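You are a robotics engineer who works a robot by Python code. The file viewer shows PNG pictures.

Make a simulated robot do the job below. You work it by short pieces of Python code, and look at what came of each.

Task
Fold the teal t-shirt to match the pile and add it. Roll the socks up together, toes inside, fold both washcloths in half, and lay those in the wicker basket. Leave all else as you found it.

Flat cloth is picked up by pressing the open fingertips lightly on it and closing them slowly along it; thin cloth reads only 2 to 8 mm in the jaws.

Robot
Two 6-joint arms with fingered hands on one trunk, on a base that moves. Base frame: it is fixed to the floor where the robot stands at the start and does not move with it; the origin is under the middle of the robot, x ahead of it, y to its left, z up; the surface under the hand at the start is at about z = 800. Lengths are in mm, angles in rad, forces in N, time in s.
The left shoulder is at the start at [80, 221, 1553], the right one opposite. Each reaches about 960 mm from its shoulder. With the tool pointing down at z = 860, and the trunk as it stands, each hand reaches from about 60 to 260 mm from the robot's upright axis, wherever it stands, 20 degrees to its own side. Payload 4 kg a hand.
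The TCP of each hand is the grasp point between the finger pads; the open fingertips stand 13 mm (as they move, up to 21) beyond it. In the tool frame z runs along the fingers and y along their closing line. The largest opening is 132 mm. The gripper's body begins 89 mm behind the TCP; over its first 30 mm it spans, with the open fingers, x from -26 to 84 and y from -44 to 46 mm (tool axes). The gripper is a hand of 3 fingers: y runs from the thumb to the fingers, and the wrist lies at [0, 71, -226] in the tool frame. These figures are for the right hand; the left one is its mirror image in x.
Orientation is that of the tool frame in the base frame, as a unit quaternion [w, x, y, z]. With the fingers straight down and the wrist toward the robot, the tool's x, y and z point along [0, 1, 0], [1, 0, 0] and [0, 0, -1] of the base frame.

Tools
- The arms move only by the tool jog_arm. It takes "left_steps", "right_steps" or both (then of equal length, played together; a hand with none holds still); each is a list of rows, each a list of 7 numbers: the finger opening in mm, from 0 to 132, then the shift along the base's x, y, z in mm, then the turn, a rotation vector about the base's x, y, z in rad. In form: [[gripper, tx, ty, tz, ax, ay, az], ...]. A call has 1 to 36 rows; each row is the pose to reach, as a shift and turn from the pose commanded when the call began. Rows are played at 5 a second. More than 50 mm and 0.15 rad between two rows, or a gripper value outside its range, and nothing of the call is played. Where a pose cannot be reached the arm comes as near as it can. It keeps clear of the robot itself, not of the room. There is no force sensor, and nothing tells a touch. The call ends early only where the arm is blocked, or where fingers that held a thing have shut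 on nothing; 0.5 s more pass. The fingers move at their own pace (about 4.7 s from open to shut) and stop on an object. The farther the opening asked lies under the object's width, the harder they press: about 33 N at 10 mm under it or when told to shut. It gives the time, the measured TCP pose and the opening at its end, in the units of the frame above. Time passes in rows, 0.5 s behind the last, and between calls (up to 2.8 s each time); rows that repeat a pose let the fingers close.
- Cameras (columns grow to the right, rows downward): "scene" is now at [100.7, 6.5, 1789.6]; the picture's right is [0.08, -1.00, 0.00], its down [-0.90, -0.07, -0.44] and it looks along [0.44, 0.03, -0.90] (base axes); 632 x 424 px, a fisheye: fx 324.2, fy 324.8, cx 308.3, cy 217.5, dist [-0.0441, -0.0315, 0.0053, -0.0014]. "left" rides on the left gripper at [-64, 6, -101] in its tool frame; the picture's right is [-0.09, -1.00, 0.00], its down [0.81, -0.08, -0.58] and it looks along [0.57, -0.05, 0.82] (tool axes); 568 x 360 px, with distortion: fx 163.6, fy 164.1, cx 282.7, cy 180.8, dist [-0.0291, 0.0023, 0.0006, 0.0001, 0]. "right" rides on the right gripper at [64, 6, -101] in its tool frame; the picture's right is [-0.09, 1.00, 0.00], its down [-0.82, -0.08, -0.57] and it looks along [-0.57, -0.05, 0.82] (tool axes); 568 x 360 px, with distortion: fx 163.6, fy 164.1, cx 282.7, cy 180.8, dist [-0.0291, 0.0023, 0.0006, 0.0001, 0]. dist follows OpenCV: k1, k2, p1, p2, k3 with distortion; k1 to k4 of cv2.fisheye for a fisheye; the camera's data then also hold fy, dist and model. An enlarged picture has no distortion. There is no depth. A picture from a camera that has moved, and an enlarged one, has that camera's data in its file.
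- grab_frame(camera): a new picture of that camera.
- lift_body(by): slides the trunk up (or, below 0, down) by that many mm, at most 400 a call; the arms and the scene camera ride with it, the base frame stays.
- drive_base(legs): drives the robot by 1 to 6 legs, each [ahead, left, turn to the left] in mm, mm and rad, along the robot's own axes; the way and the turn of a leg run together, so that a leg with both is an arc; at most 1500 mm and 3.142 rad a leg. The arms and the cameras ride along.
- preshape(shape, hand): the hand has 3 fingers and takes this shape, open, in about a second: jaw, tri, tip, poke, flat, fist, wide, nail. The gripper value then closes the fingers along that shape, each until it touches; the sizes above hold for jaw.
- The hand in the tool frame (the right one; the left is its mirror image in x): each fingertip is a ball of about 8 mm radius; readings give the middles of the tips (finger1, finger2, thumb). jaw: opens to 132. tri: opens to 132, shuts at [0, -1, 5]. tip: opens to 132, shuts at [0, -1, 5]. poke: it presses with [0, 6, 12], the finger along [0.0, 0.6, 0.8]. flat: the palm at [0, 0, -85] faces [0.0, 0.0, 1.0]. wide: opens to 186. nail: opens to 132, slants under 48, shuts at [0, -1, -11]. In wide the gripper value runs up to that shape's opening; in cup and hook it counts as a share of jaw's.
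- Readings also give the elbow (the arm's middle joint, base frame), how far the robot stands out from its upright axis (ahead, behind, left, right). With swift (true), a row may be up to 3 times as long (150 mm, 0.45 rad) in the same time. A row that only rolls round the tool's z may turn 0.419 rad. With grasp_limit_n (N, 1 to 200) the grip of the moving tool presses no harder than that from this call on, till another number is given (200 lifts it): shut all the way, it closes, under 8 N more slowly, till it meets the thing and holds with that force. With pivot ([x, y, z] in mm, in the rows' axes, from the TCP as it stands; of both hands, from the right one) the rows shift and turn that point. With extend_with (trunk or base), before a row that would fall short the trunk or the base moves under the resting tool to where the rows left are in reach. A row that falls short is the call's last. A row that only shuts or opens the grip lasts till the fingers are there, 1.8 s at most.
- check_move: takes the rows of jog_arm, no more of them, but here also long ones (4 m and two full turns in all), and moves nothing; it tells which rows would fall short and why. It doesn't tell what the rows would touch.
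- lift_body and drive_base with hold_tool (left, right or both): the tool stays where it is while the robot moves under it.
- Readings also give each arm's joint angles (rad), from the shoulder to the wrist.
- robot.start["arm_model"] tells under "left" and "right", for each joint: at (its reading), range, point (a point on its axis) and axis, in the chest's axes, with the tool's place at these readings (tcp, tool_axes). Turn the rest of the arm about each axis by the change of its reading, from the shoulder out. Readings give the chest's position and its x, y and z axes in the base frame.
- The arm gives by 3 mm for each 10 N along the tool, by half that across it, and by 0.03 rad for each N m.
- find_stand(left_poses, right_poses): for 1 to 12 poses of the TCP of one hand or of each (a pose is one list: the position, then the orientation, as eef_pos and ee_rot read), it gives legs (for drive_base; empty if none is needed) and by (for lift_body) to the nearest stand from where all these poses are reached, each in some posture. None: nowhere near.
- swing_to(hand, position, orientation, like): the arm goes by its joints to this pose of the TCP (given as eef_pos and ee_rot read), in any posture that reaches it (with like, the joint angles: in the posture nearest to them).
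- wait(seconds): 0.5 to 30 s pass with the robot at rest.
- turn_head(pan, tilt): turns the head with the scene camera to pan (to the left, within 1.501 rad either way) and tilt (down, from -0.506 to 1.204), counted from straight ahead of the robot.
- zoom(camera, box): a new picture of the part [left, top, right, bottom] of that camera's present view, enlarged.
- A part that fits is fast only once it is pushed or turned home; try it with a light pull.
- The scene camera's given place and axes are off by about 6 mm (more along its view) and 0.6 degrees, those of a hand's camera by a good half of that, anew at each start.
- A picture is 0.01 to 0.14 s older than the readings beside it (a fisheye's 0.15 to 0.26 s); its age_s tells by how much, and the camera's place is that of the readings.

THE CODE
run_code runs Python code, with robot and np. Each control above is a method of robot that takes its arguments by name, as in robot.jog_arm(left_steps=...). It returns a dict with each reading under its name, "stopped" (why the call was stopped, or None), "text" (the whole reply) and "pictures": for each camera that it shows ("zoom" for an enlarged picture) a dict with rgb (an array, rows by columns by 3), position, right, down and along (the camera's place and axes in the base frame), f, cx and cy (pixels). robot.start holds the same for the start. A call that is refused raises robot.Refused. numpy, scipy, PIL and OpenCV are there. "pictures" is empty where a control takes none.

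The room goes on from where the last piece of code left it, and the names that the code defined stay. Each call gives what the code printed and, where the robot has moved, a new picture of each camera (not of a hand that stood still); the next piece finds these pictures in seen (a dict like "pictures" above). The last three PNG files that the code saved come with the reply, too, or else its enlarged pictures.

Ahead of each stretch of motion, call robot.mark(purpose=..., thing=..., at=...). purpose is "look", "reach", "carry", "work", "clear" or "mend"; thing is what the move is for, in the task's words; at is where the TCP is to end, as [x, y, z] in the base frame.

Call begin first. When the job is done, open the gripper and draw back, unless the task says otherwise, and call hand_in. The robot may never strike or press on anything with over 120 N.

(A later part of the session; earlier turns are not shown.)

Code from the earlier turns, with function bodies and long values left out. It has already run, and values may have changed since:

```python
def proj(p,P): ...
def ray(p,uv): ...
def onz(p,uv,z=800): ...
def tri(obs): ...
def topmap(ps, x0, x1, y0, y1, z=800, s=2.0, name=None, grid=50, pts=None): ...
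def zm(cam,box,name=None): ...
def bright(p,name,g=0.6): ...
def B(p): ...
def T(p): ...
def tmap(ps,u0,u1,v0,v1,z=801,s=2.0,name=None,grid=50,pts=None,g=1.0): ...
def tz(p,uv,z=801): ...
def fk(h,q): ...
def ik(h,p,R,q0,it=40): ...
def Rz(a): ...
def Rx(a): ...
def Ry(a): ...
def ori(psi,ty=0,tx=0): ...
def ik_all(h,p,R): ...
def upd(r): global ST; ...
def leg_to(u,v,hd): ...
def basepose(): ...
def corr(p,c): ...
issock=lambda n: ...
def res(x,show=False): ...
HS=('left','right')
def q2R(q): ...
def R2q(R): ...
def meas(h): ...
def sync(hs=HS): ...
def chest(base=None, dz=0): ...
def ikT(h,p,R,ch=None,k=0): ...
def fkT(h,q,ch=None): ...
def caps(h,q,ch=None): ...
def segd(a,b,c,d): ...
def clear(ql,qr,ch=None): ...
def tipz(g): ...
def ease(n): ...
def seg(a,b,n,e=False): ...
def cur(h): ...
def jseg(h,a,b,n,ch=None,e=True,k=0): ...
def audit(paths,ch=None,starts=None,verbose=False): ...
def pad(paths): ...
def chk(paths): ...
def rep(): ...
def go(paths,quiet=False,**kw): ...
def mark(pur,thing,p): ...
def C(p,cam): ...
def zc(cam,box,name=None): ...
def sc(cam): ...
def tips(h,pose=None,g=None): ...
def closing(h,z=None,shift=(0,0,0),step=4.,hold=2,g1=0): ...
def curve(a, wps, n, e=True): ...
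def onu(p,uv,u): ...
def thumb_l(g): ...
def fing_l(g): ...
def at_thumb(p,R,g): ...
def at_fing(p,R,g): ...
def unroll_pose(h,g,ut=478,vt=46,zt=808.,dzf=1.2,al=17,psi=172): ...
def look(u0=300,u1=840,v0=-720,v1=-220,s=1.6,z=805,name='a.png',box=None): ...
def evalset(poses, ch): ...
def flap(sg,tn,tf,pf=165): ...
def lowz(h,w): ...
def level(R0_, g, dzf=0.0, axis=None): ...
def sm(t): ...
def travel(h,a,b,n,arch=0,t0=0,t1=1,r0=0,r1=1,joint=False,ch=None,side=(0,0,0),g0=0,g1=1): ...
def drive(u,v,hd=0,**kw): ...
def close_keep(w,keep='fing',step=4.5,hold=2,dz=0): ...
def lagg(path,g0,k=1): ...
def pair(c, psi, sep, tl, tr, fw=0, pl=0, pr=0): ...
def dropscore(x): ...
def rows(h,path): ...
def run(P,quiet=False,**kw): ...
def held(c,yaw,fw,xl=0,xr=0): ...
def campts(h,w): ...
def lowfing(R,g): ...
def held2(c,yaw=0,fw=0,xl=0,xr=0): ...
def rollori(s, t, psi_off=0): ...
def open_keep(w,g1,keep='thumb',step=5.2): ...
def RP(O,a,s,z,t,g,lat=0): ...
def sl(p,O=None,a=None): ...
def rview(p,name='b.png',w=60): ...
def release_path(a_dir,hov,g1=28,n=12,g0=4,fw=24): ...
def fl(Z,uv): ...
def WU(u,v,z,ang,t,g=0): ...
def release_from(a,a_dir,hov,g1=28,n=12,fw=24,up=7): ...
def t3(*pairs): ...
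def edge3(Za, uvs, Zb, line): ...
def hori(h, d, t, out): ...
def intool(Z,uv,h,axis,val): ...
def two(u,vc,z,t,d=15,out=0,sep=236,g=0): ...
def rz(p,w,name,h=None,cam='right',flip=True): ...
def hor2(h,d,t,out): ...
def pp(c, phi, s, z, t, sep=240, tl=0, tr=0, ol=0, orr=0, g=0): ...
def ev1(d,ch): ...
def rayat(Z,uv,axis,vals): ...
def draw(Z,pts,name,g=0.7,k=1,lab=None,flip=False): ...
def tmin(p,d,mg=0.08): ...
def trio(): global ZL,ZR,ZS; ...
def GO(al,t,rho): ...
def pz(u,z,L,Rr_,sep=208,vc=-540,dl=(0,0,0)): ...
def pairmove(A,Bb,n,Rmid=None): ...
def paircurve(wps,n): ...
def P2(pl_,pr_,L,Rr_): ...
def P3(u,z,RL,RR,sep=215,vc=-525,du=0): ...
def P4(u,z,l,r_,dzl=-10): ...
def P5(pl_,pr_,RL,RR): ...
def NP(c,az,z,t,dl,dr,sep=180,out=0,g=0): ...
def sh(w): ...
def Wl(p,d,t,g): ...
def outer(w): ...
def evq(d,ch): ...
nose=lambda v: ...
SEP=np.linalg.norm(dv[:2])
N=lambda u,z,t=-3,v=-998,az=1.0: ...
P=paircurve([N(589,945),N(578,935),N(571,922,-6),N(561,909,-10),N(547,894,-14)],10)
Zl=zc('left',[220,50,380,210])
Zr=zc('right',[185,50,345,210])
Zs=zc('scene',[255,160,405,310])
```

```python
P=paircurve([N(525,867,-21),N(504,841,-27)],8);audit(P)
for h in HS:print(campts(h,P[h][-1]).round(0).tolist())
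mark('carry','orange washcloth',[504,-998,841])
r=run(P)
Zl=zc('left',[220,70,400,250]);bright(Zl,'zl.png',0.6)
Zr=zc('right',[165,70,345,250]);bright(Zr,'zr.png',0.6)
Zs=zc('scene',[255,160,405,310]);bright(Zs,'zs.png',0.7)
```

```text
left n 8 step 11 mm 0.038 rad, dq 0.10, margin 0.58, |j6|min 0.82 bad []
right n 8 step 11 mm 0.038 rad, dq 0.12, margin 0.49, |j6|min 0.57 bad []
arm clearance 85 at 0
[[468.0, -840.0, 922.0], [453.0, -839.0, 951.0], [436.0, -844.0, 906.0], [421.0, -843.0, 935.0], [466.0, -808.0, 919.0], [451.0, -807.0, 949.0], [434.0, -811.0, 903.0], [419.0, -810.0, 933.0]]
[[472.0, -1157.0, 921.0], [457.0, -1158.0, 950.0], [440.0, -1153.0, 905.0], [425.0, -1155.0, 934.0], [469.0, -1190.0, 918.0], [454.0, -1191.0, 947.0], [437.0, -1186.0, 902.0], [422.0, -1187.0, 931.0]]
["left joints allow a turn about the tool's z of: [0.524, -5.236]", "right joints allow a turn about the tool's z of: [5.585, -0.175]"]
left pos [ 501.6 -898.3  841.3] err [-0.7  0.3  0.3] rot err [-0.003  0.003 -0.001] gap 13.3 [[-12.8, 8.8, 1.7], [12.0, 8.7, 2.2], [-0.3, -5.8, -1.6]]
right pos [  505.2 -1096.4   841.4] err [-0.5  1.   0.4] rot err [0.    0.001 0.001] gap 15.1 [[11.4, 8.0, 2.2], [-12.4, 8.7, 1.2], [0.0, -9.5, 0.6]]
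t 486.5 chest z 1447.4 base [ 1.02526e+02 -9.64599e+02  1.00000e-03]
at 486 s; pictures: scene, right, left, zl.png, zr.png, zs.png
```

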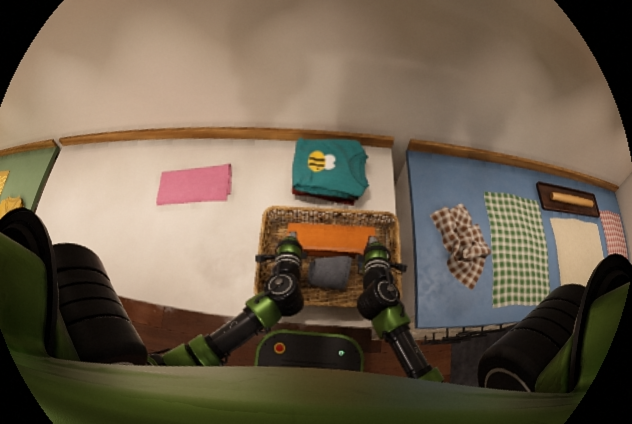

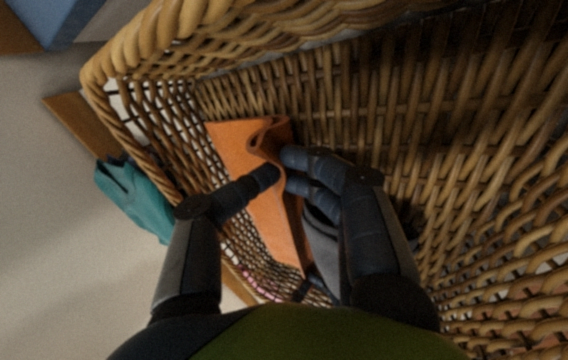

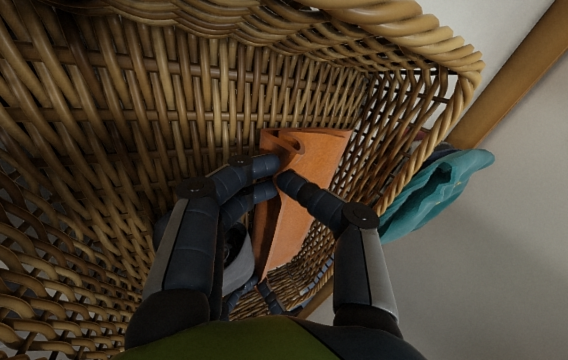

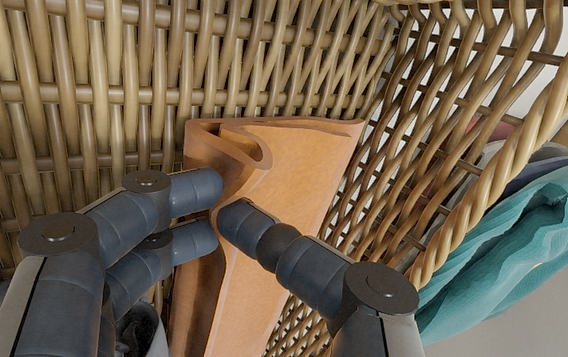

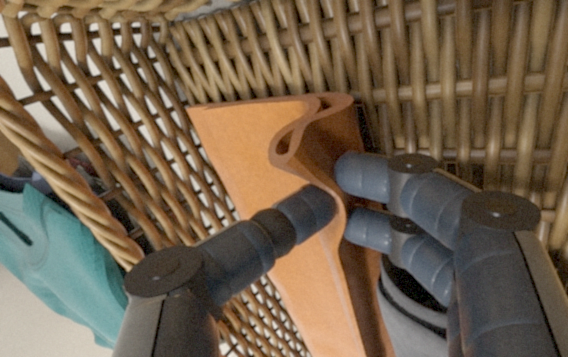

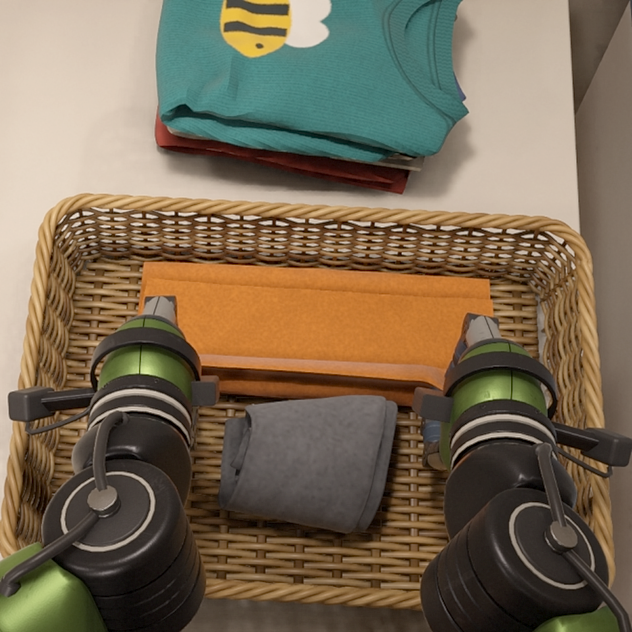

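```python
for n,Z,uv,v in[('L bulge',Zl,(187,127),-871),('L top bend',Zl,(221,130),-871),('L crease',Zl,(268,160),-872),('L corner',Zl,(363,121),-871),('R bulge',Zr,(352,100),-1127),('R top bend',Zr,(320,100),-1127),('R crease',Zr,(272,160),-1126),('R corner',Zr,(187,107),-1127)]:
    print(n,rayat(Z,uv,1,[v]).round(0),tz(Z,uv,816).round(0))
print(t3((Zl,(363,121)),(Zs,(143,263))),t3((Zr,(187,107)),(Zs,(490,280))))
for uv in[(250,405),(320,398),(380,395),(395,403)]:print(rayat(Zs,uv,2,[835,850]).round(0).tolist())
print('crease mid',rayat(Zs,(320,367),2,[845,852]).round(0).tolist(),'bulge',rayat(Zs,(240,394),2,[815]).round(0).tolist())
```

```text
L bulge [[ 489. -871.  821.]] [[ 491. -873.  816.]]
L top bend [[ 502. -871.  823.]] [[ 506. -874.  816.]]
L crease [[ 509. -872.  845.]] [[ 533. -888.  816.]]
L corner [[ 592. -871.  810.]] [[ 585. -869.  816.]]
R bulge [[  508. -1127.   809.]] [[  504. -1129.   816.]]
R top bend [[  524. -1127.   807.]] [[  518. -1130.   816.]]
R crease [[  514. -1126.   856.]] [[  554. -1102.   816.]]
R corner [[  611. -1127.   806.]] [[  597. -1130.   816.]]
[ 591.1 -868.2  812.8] [2.7 2.7]
[  602.4 -1126.9   810.5] [2.3 2.3]
[ 591.06359725 -868.16742661  812.82594445] [  602.39091692 -1126.85937281   810.5313449 ]
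[[481.0, -954.0, 835.0], [476.0, -954.0, 850.0]]
[[490.0, -1002.0, 835.0], [485.0, -1001.0, 850.0]]
[[495.0, -1043.0, 835.0], [490.0, -1041.0, 850.0]]
[[490.0, -1054.0, 835.0], [485.0, -1052.0, 850.0]]
crease mid [[509.0, -1000.0, 845.0], [506.0, -1000.0, 852.0]] bulge [[495.0, -946.0, 815.0]]
at 486 s; pictures: none, as the robot has not moved
```

```python
def NG(u,z,t,g,v=-998,az=1.0): return NP((u,v),az,z,t,5,-7,SEP,2,g)
ws=[NG(499,839,-27,0),NG(494,838,-27,0),NG(491,838,-27,12),NG(487,839,-27,18),NG(483,840,-27,24),NG(479,841,-27,30),NG(475,843,-27,36),NG(472,846,-27,40)]
P={h:[w[h] for w in ws] for h in HS};audit(P)
mark('clear','orange washcloth',[472,-998,846])
r=run(P)
Zl=zc('left',[200,70,400,270]);bright(Zl,'zl.png',0.6)
Zr=zc('right',[165,70,365,270]);bright(Zr,'zr.png',0.6)
Zs=zc('scene',[255,160,405,310]);bright(Zs,'zs.png',0.7)
```

```text
left n 8 step 5 mm 0.000 rad, dq 0.02, margin 0.66, |j6|min 0.84 bad []
right n 8 step 5 mm 0.000 rad, dq 0.02, margin 0.58, |j6|min 0.57 bad []
arm clearance 85 at 0
["left joints allow a turn about the tool's z of: [0.524, -5.236]", "right joints allow a turn about the tool's z of: [5.411, -0.349]"]
left pos [ 469.  -897.4  845.7] err [-1.3  1.2 -0.3] rot err [-0.002  0.001  0.001] gap 39.6 [[-11.7, 27.5, 5.9], [11.9, 27.3, 5.5], [-0.2, -29.4, 3.7]]
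right pos [  473.4 -1095.9   846. ] err [-0.3  1.5  0. ] rot err [0.    0.001 0.001] gap 40.0 [[12.6, 28.0, 3.7], [-12.0, 27.1, 5.2], [-0.2, -29.2, 4.2]]
t 489.1 chest z 1447.4 base [ 1.02526e+02 -9.64599e+02  1.00000e-03]
at 489 s; pictures: scene, right, left, zl.png, zr.png, zs.png
```

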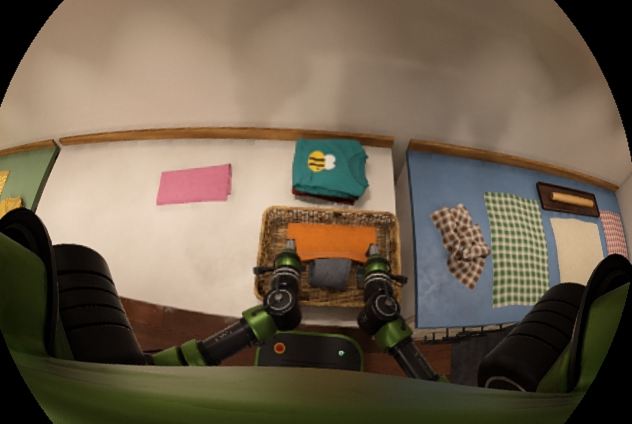

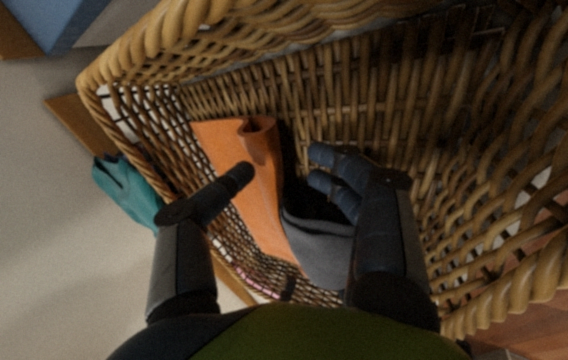

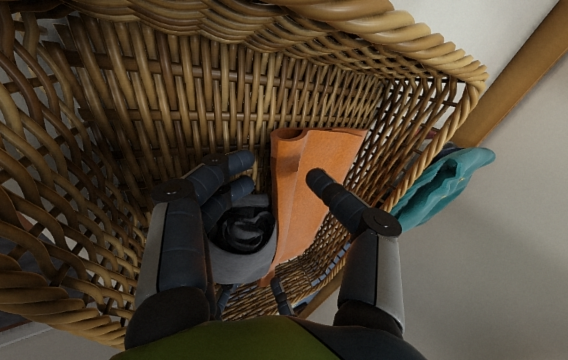

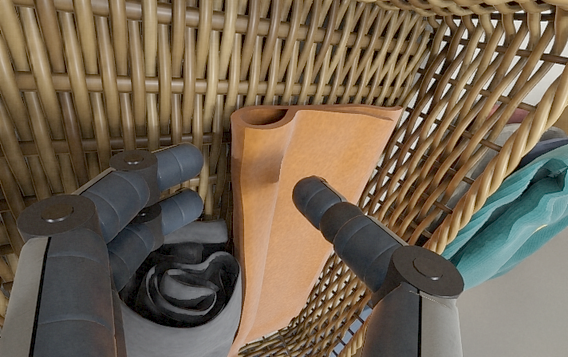

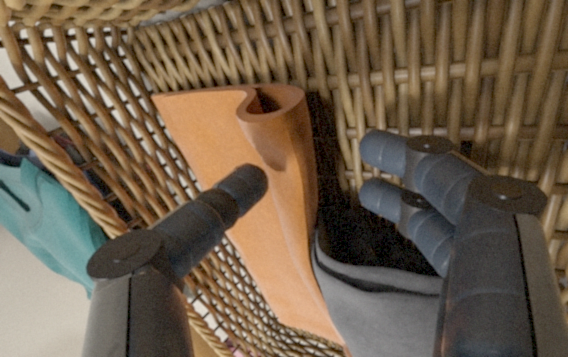

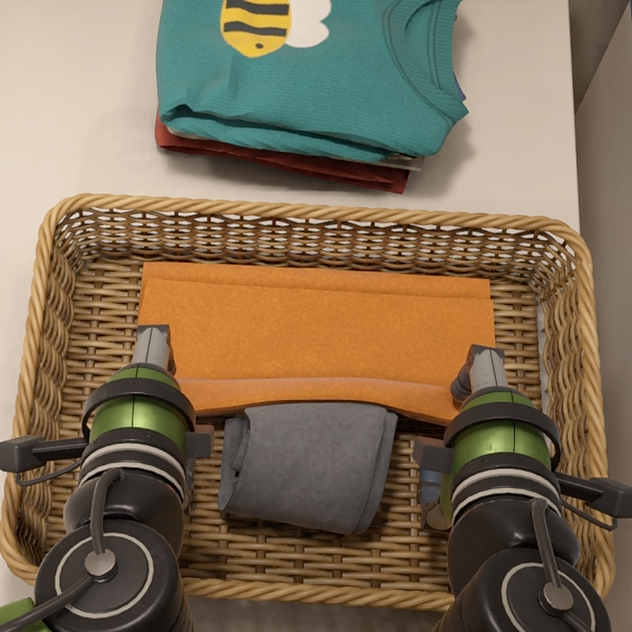

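```python
for n,Z,uvs,v in[('L',Zl,[(232,116),(245,127),(275,127),(293,118),(298,108),(350,108),(402,108)],-868),('R',Zr,[(303,93),(295,108),(262,121),(240,112),(252,90),(200,92),(153,96)],-1129)]:
    print(n,[rayat(Z,uv,1,[v])[0][[0,2]].round(0).tolist() for uv in uvs])
tmap([sc('scene'),Zs],340,630,-1180,-810,z=830,s=2.6,name='a.png',g=0.7)
Zl2=zc('left',[195,165,315,285]);bright(Zl2,'zl.png',0.55)
print('roll end',[rayat(Zl,uv,1,[-948])[0][[0,2]].round(0).tolist() for uv in[(240,280),(225,255),(228,225),(190,222),(140,270),(135,300),(190,328),(230,310)]])
```

```text
L [[461.0, 832.0], [462.0, 841.0], [475.0, 842.0], [489.0, 833.0], [499.0, 822.0], [535.0, 820.0], [581.0, 817.0]]
R [[483.0, 823.0], [478.0, 839.0], [485.0, 851.0], [503.0, 842.0], [516.0, 816.0], [556.0, 814.0], [596.0, 816.0]]
roll end [[471.0, 851.0], [470.0, 834.0], [481.0, 811.0], [459.0, 803.0], [425.0, 831.0], [421.0, 847.0], [440.0, 867.0], [459.0, 865.0]]
at 489 s; pictures: a.png, zl.png
```

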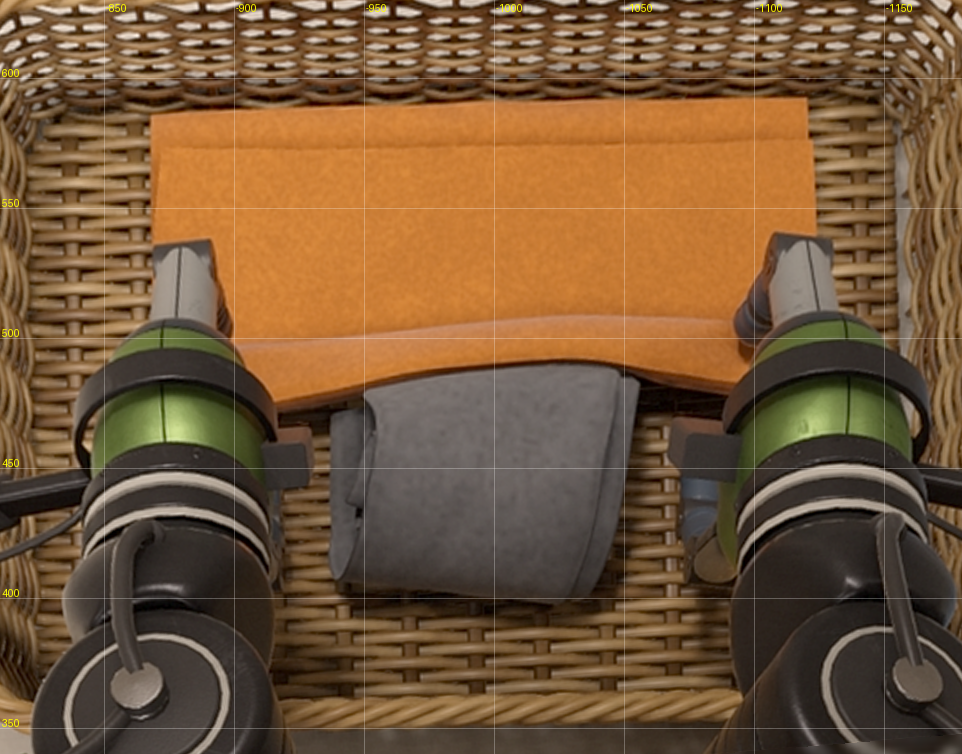

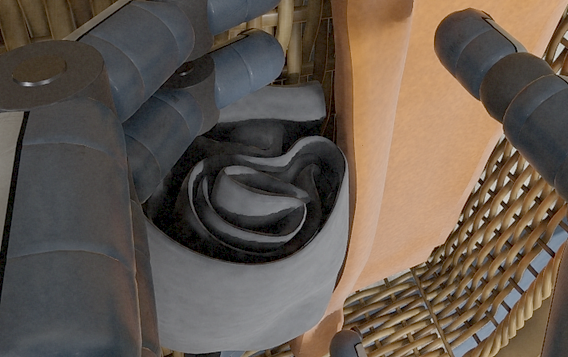

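```python
ch=chest()
for h,ds in(('left',(0,10,20)),('right',(-7,-20,-35))):
  for d in ds:
    for t,g in((32,80),(28,86)):
        R_=hor2(h,d,t,2);o=[]
        for p in([492,-1005,885],[492,-1005,833],[462,-1005,832]):
            w=at_thumb(p,R_,g);s=ikT(h,w[0],w[1],ch);o.append(None if s is None else (round(float(s[1].min()),2),int(s[1].argmin()),round(float(s[0][5]),2),round(float(s[0][6]),2)))
        print(h,d,t,o,tips(h,w[:2],g).round(0).tolist())
```

```text
left 0 32 [(0.28, 4, -1.73, -2.5), (0.42, 4, -1.58, -2.49), (0.41, 4, -1.59, -2.44)] [[380.0, -1017.0, 882.0], [380.0, -993.0, 882.0], [462.0, -1005.0, 832.0]]
left 0 28 [(0.31, 4, -1.69, -2.48), (0.46, 4, -1.54, -2.46), (0.45, 4, -1.56, -2.41)] [[371.0, -1017.0, 879.0], [371.0, -993.0, 879.0], [462.0, -1005.0, 832.0]]
left 10 32 [(0.21, 4, -1.8, -2.34), (0.35, 4, -1.65, -2.32), (0.34, 4, -1.67, -2.28)] [[383.0, -1034.0, 881.0], [379.0, -1010.0, 882.0], [462.0, -1005.0, 832.0]]
left 10 28 [(0.24, 4, -1.77, -2.32), (0.39, 4, -1.62, -2.29), (0.37, 4, -1.64, -2.24)] [[375.0, -1035.0, 878.0], [371.0, -1011.0, 879.0], [462.0, -1005.0, 832.0]]
left 20 32 [(0.14, 4, -1.87, -2.2), (0.28, 4, -1.73, -2.16), (0.26, 4, -1.75, -2.12)] [[389.0, -1049.0, 878.0], [382.0, -1027.0, 882.0], [462.0, -1005.0, 832.0]]
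left 20 28 [(0.16, 4, -1.84, -2.17), (0.31, 4, -1.7, -2.13), (0.28, 4, -1.72, -2.09)] [[381.0, -1051.0, 876.0], [373.0, -1029.0, 879.0], [462.0, -1005.0, 832.0]]
right -7 32 [(0.22, 4, -1.78, -2.54), (0.37, 4, -1.63, -2.52), (0.37, 4, -1.64, -2.48)] [[379.0, -1005.0, 882.0], [382.0, -981.0, 882.0], [462.0, -1005.0, 832.0]]
right -7 28 [(0.27, 4, -1.74, -2.52), (0.42, 4, -1.59, -2.49), (0.41, 4, -1.59, -2.45)] [[371.0, -1004.0, 879.0], [374.0, -981.0, 879.0], [462.0, -1005.0, 832.0]]
right -20 32 [(0.14, 4, -1.87, -2.34), (0.28, 4, -1.72, -2.31), (0.27, 4, -1.74, -2.27)] [[382.0, -983.0, 882.0], [389.0, -961.0, 878.0], [462.0, -1005.0, 832.0]]
right -20 28 [(0.18, 4, -1.83, -2.32), (0.32, 4, -1.69, -2.28), (0.31, 4, -1.7, -2.23)] [[373.0, -981.0, 879.0], [381.0, -959.0, 876.0], [462.0, -1005.0, 832.0]]
right -35 32 [(0.03, 4, -1.98, -2.13), (0.17, 4, -1.84, -2.08), (0.15, 4, -1.86, -2.05)] [[390.0, -960.0, 878.0], [402.0, -940.0, 871.0], [462.0, -1005.0, 832.0]]
right -35 28 [(0.06, 4, -1.95, -2.1), (0.2, 4, -1.81, -2.05), (0.17, 4, -1.83, -2.01)] [[382.0, -956.0, 875.0], [395.0, -937.0, 869.0], [462.0, -1005.0, 832.0]]
at 489 s; pictures: none, as the robot has not moved
```

```python
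Rp=hor2('right',-7,32,2)
wr=[((471,-1093,885),hor2('right',-7,-14,2),50),((456,-1045,918),hor2('right',-7,12,2),68),at_thumb([492,-1006,876],Rp,80),at_thumb([492,-1006,834],Rp,80)]
wl=[((472,-895,890),hor2('left',5,-20,2),38),((560,-815,965),hor2('left',6,0,2),34)]
P={'right':curve(cur('right'),wr,16),'left':curve(cur('left'),wl,11)}
audit(P)
for w in P['right']:print(w[0].round(0),round(w[2]),tips('right',w[:2],w[2]).round(0)[[1,2]].tolist())
```

```text
left n 11 step 23 mm 0.054 rad, dq 0.15, margin 0.17, |j6|min 0.93 bad []
right n 16 step 16 mm 0.096 rad, dq 0.15, margin 0.25, |j6|min 0.66 bad []
arm clearance 79 at 11
[  473. -1097.   855.] 42 [[451.0, -1082.0, 839.0], [502.0, -1100.0, 863.0]]
[  473. -1096.   865.] 44 [[448.0, -1081.0, 851.0], [503.0, -1100.0, 873.0]]
[  472. -1095.   876.] 47 [[445.0, -1079.0, 863.0], [504.0, -1098.0, 882.0]]
[  471. -1093.   886.] 50 [[442.0, -1077.0, 874.0], [504.0, -1097.0, 890.0]]
[  469. -1088.   895.] 54 [[437.0, -1072.0, 885.0], [504.0, -1092.0, 896.0]]
[  465. -1079.   904.] 57 [[431.0, -1063.0, 897.0], [502.0, -1084.0, 902.0]]
[  461. -1068.   911.] 61 [[425.0, -1051.0, 908.0], [500.0, -1072.0, 906.0]]
[  458. -1055.   916.] 65 [[419.0, -1038.0, 917.0], [497.0, -1060.0, 907.0]]
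[  456. -1043.   918.] 68 [[416.0, -1026.0, 922.0], [496.0, -1048.0, 905.0]]
[  455. -1029.   917.] 72 [[414.0, -1012.0, 925.0], [495.0, -1034.0, 899.0]]
[  454. -1014.   914.] 75 [[412.0, -996.0, 927.0], [494.0, -1019.0, 892.0]]
[  453. -1004.   910.] 78 [[412.0, -986.0, 926.0], [493.0, -1009.0, 884.0]]
[  453. -1000.   905.] 80 [[412.0, -982.0, 925.0], [492.0, -1006.0, 876.0]]
[  453. -1000.   893.] 80 [[412.0, -982.0, 913.0], [492.0, -1006.0, 864.0]]
[  453. -1000.   877.] 80 [[412.0, -982.0, 897.0], [492.0, -1006.0, 848.0]]
[  453. -1000.   863.] 80 [[412.0, -982.0, 884.0], [492.0, -1006.0, 834.0]]
at 489 s; pictures: none, as the robot has not moved
```

```python
mark('reach','rolled socks',P['right'][-1][0])
r=run(P)
Zr=zc('right',[110,60,400,300]);bright(Zr,'zr.png',0.6)
Ll=sc('left');bright(Ll,'l.png',0.6)
Zs=zc('scene',[255,160,405,310]);bright(Zs,'zs.png',0.7)
```

```text
["left joints allow a turn about the tool's z of: [0.0, -1.222]", "right joints allow a turn about the tool's z of: [0.698, -0.524]"]
left pos [ 559.3 -813.4  965. ] err [-0.7  1.6  0. ] rot err [ 0.    -0.005 -0.002] gap 34.6 [[-11.5, 25.2, 4.9], [11.6, 25.7, 5.3], [0.7, -26.1, 4.0]]
right pos [ 453.2 -998.2  863.3] err [-0.   2.1  0.1] rot err [-0.    -0.001  0.004] gap 79.6 [[12.2, 48.1, 5.3], [-11.2, 48.1, 5.3], [-0.1, -49.3, 3.4]]
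t 493.4 chest z 1447.4 base [ 1.02526e+02 -9.64599e+02  1.00000e-03]
at 494 s; pictures: scene, right, left, zr.png, l.png, zs.png
```

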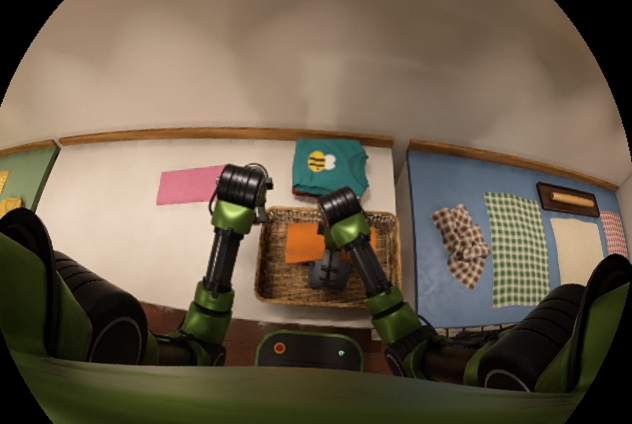

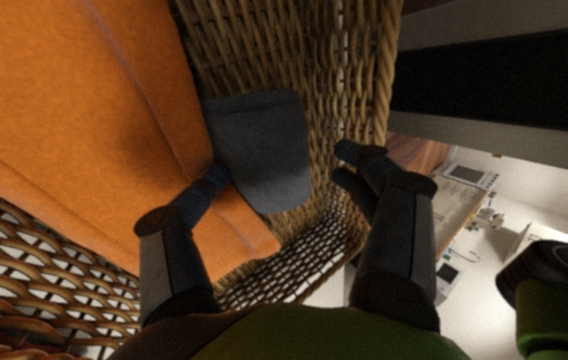

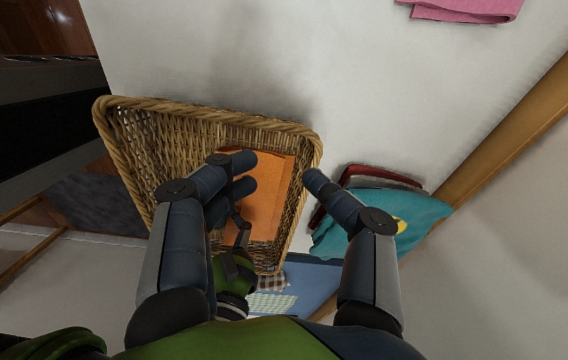

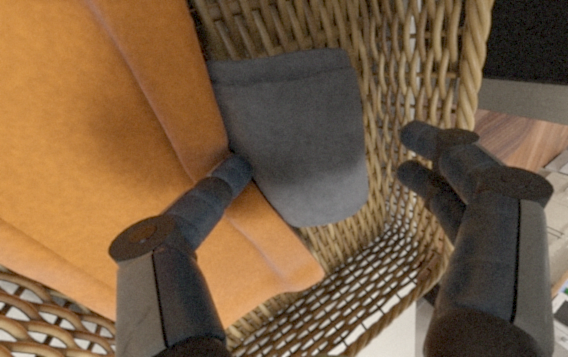

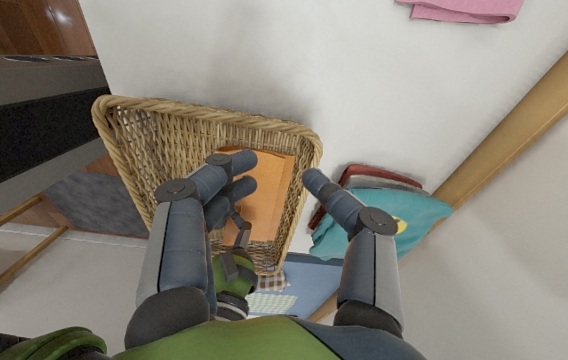

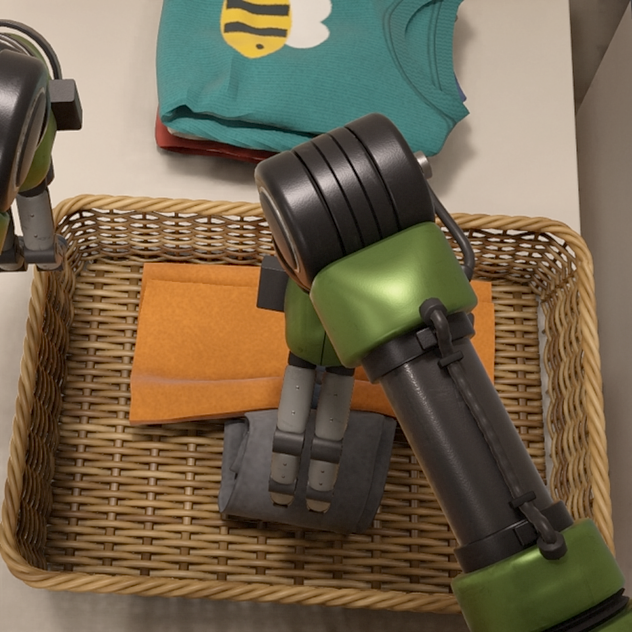

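```python
w=at_thumb([466,-1006,832],Rp,80)
P={'right':seg(cur('right'),w,6,True)}
mark('work','rolled socks',w[0])
r=run(P)
Zr=zc('right',[110,60,400,300]);bright(Zr,'zr.png',0.6)
Zl=zc('left',[190,130,320,260]);bright(Zl,'l.png',0.6)
Zs=zc('scene',[255,160,405,310]);bright(Zs,'zs.png',0.7)
```

```text
["right joints allow a turn about the tool's z of: [0.698, -0.524]"]
left pos [ 559.2 -813.5  965. ] err [-0.8  1.5  0. ] rot err [ 0.001 -0.003 -0.002] gap 34.6 [[-11.5, 25.2, 4.9], [11.6, 25.7, 5.3], [0.7, -26.1, 4.0]]
right pos [ 426.3 -998.6  861.2] err [-0.9  1.6  0. ] rot err [-0.001 -0.001  0.002] gap 79.6 [[12.2, 48.1, 5.3], [-11.2, 48.1, 5.3], [-0.1, -49.3, 3.4]]
t 496.0 chest z 1447.4 base [ 1.02526e+02 -9.64599e+02  1.00000e-03]
at 496 s; pictures: scene, right, zr.png, l.png, zs.png
```

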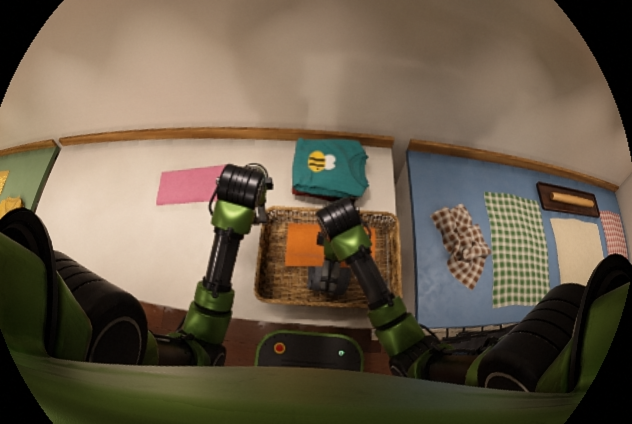

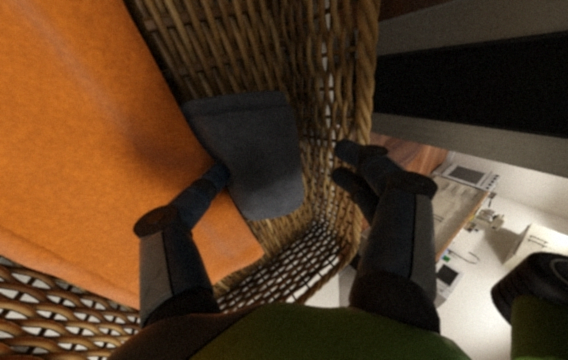

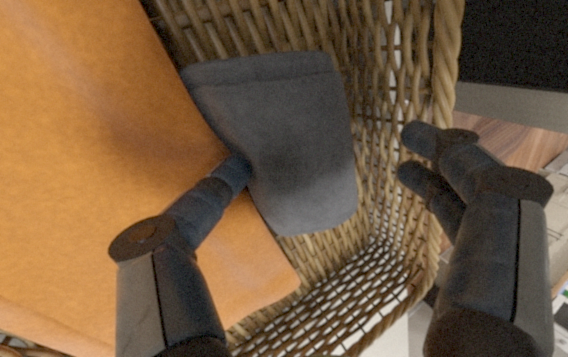

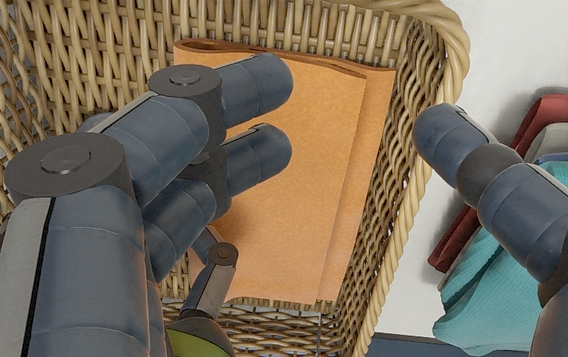

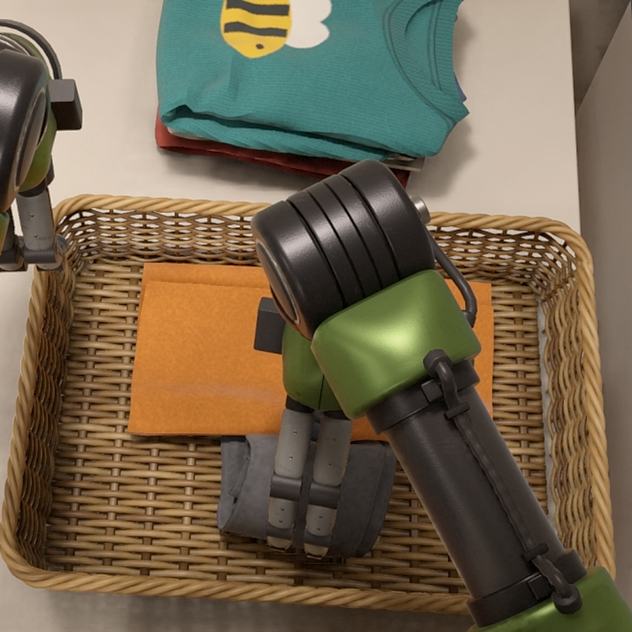

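```python
P={'right':seg(cur('right'),at_thumb([460,-1006,832],Rp,80),2)+[at_thumb([465,-1006,835],Rp,80),at_thumb([473,-1006,842],Rp,80)]}
P['right']+=curve(P['right'][-1],[at_thumb([495,-1006,875],hor2('right',-7,27,2),70),((545,-1008,965),hor2('right',-7,2,2),36)],9,e=False)
audit(P)
mark('clear','rolled socks',P['right'][-1][0])
r=run(P)
Rr=sc('right');Zs=zc('scene',[255,160,405,310]);bright(Zs,'zs.png',0.7)
tmap([sc('scene'),Zs],340,630,-1180,-810,z=820,s=2.6,name='a.png',g=0.7)
tmap([Rr],340,630,-1180,-810,z=820,s=2.6,name='b.png',g=0.7)
```

```text
right n 13 step 17 mm 0.065 rad, dq 0.04, margin 0.33, |j6|min 1.48 bad []
arm clearance 74 at 9
["right joints allow a turn about the tool's z of: [0.873, -0.349]"]
left pos [ 559.2 -813.4  965. ] err [-0.8  1.6  0. ] rot err [ 0.001 -0.003 -0.002] gap 34.6 [[-11.5, 25.2, 4.9], [11.6, 25.7, 5.3], [0.7, -26.1, 4.0]]
right pos [  544.5 -1006.8   965.2] err [-0.5  1.2  0.2] rot err [-0.    -0.     0.003] gap 34.2 [[11.9, 25.9, 5.2], [-12.3, 25.8, 4.5], [-0.7, -27.0, 5.2]]
t 499.4 chest z 1447.4 base [ 1.02526e+02 -9.64599e+02  1.00000e-03]
at 499 s; pictures: scene, right, zs.png, a.png, b.png
```

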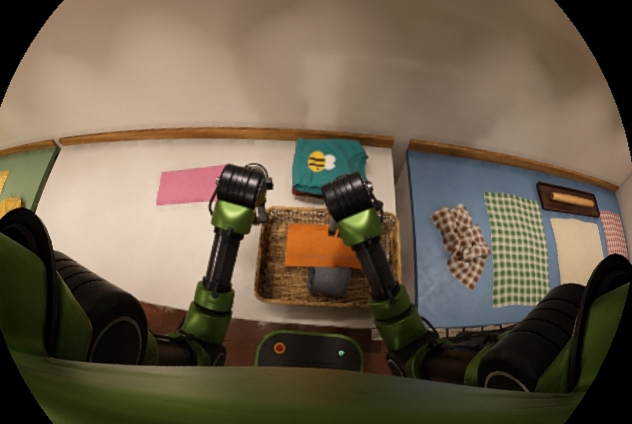

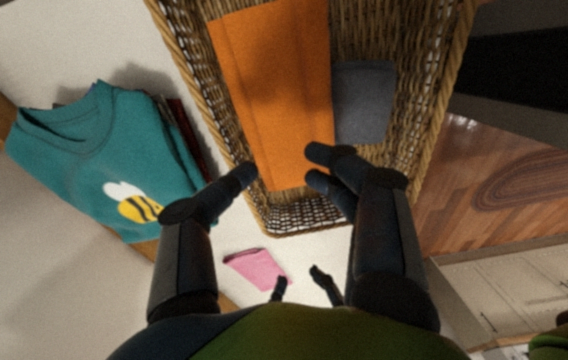

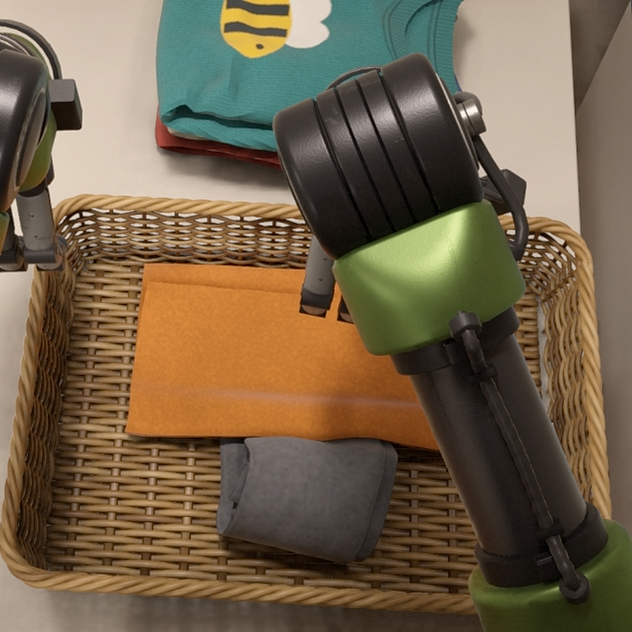

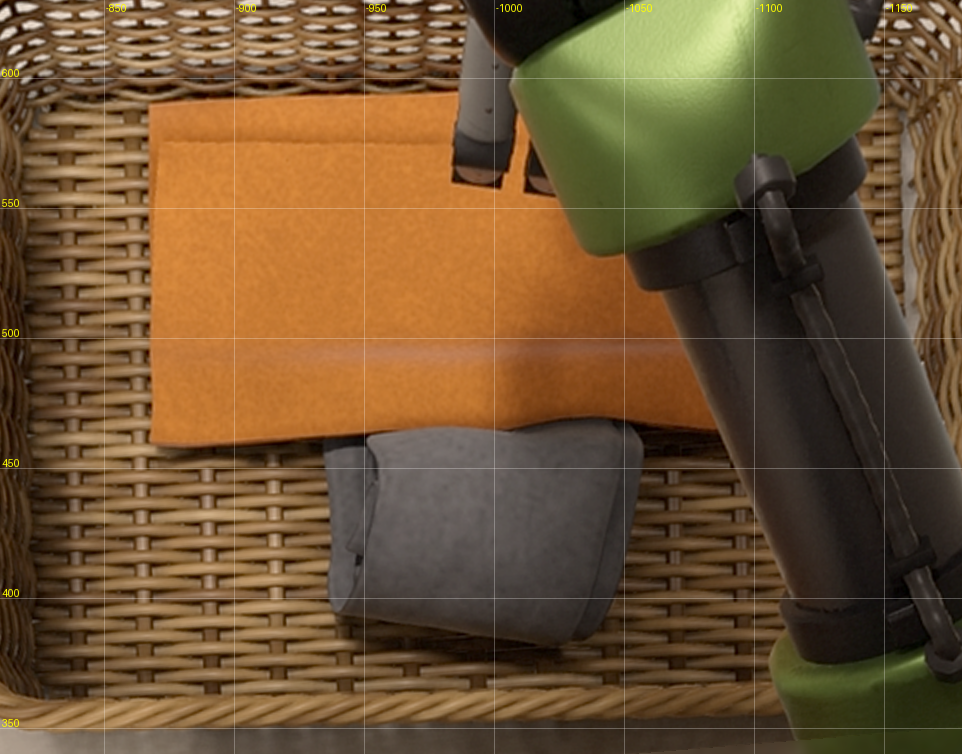

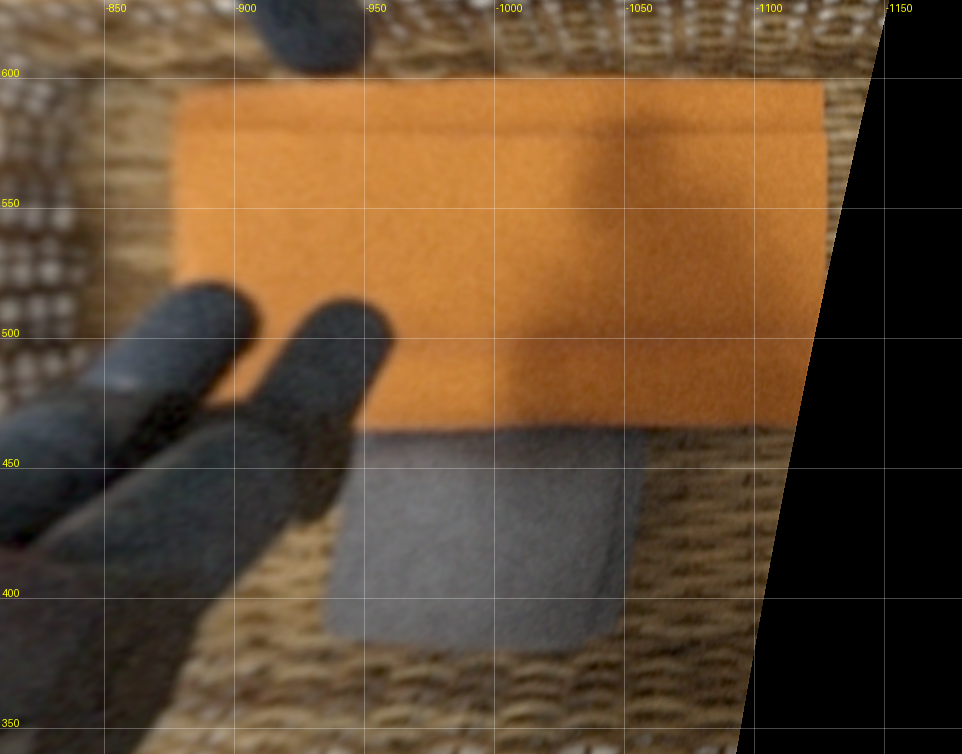

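```python
Re={'left':hor2('left',5,-18,0),'right':hor2('right',-7,-18,0)}
fp={'left':np.array([534,-897,826.]),'right':np.array([535,-1076,826.])}
E={h:at_fing(fp[h],Re[h],0) for h in HS}
P={h:curve(cur(h),[(E[h][0]+[0,8,55],Re[h],0),E[h]],11) for h in HS};audit(P)
for h in HS:print(E[h][0].round(1),campts(h,E[h]).round(0)[[2,6]].tolist())
mark('reach','orange washcloth',(E['left'][0]+E['right'][0])/2)
r=run(P)
for h in HS:print(tips(h).round(1))
Zl=zc('left',[200,80,380,260]);bright(Zl,'zl.png',0.6)
Zr=zc('right',[185,80,365,260]);bright(Zr,'zr.png',0.6)
Zs=zc('scene',[255,160,405,310]);bright(Zs,'zs.png',0.7)
```

```text
left n 11 step 19 mm 0.056 rad, dq 0.12, margin 0.21, |j6|min 0.82 bad []
right n 11 step 17 mm 0.064 rad, dq 0.11, margin 0.46, |j6|min 0.74 bad []
arm clearance 51 at 9
[ 539.8 -896.3  833.2] [[485.0, -844.0, 909.0], [482.0, -811.0, 908.0]]
[  540.8 -1077.    833.1] [[484.0, -1129.0, 908.0], [480.0, -1161.0, 907.0]]
["left joints allow a turn about the tool's z of: [0.524, -1.92]", "right joints allow a turn about the tool's z of: [2.094, -0.349]"]
left pos [ 539.2 -895.3  833.2] err [-0.7  1.1  0. ] rot err [-0.003  0.001  0.002] gap 0.0 [[-11.9, 4.7, 4.7], [11.8, 3.8, 5.4], [0.0, -3.3, 2.0]]
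right pos [  539.5 -1075.4   833.1] err [-1.4  1.5 -0. ] rot err [ 0.    -0.005  0.007] gap 0.0 [[12.4, 3.5, 4.0], [-12.2, 2.9, 5.7], [-0.4, -3.2, 2.5]]
t 502.2 chest z 1447.4 base [ 1.02526e+02 -9.64599e+02  1.00000e-03]
[[ 535.1 -883.8  826.9]
 [ 538.2 -907.4  827.2]
 [ 542.9 -895.   832.3]]
[[  536.1 -1087.3   827.7]
 [  539.8 -1063.    827.3]
 [  543.3 -1075.4   831.7]]
at 502 s; pictures: scene, right, left, zl.png, zr.png, zs.png
```

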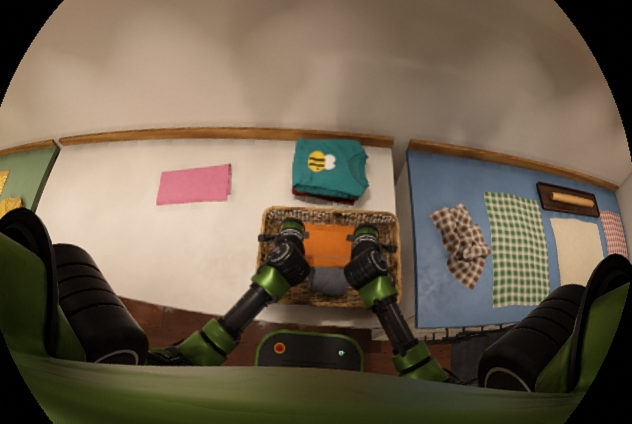

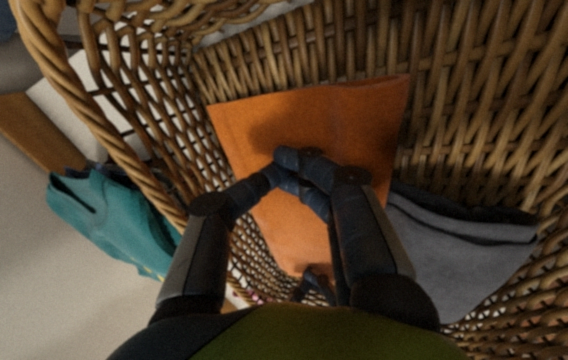

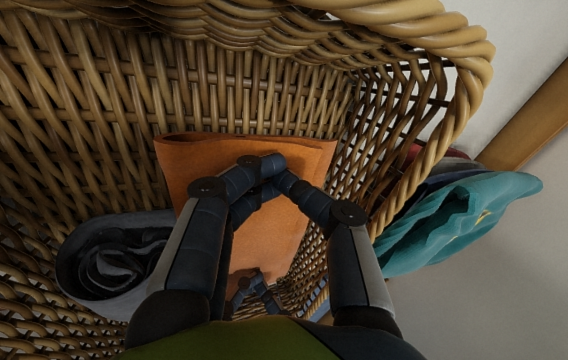

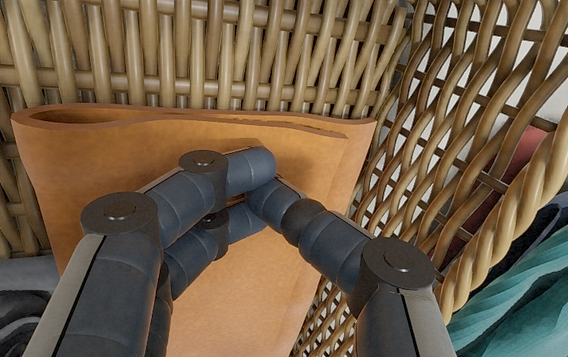

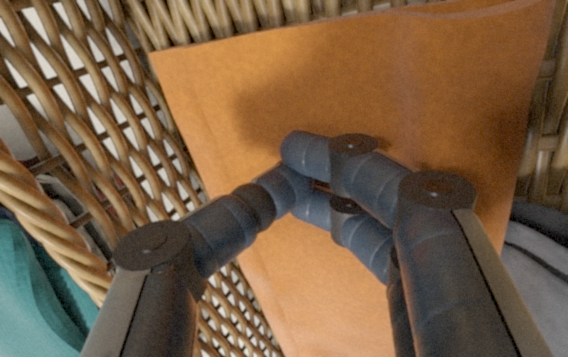

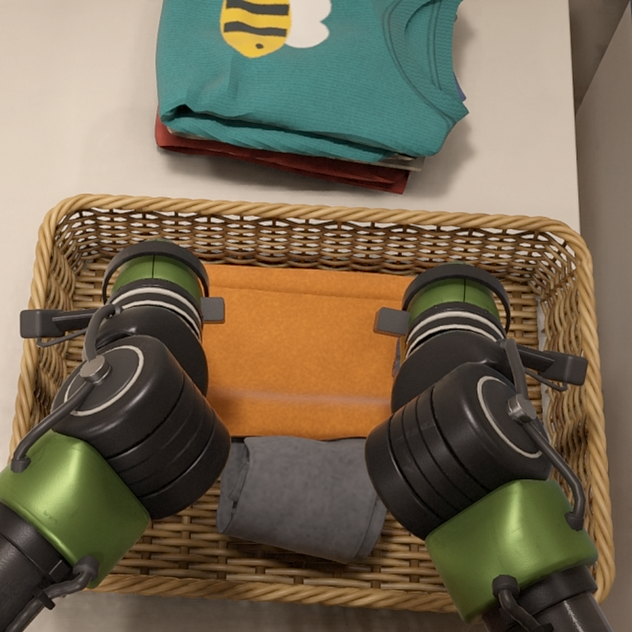

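```python
E0={h:cur(h) for h in HS}
def sh(h,du,dz):return (E0[h][0]+[du,0,dz],E0[h][1],0)
P={'left':[sh('left',0,-2),sh('left',0.5,-3.8),sh('left',4,-3.8),sh('left',8,-3.8)],'right':[sh('right',0,-2.5),sh('right',0.5,-4.4),sh('right',5,-4.4),sh('right',10,-4.4)]}
mark('work','orange washcloth',(P['left'][-1][0]+P['right'][-1][0])/2)
r=run(P)
for h in HS:print(tips(h).round(1))
Zl=zc('left',[200,80,380,260]);bright(Zl,'zl.png',0.6)
Zr=zc('right',[185,80,365,260]);bright(Zr,'zr.png',0.6)
Zs=zc('scene',[255,160,405,310]);bright(Zs,'zs.png',0.7)
```

```text
["left joints allow a turn about the tool's z of: [0.524, -2.094]", "right joints allow a turn about the tool's z of: [2.094, -0.349]"]
left pos [ 546.7 -895.1  829.3] err [-1.1  1.3 -0.1] rot err [-0.003  0.001  0.002] gap 0.0 [[-11.8, 1.6, 1.5], [12.1, -1.0, 2.0], [0.1, 3.2, -1.0]]
right pos [  550.  -1075.8   828.6] err [-0.8  1.2 -0.1] rot err [ 0.001 -0.002  0.006] gap 0.0 [[11.7, -0.1, 2.5], [-11.8, -1.6, 2.1], [0.1, 2.4, -1.1]]
t 503.4 chest z 1447.4 base [ 1.02526e+02 -9.64599e+02  1.00000e-03]
[[ 544.7 -883.5  827. ]
 [ 549.3 -907.   828.1]
 [ 543.4 -895.5  829.3]]
[[  549.6 -1087.4   825.8]
 [  553.4 -1064.2   827.6]
 [  547.4 -1075.6   828.9]]
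at 503 s; pictures: scene, right, left, zl.png, zr.png, zs.png
```

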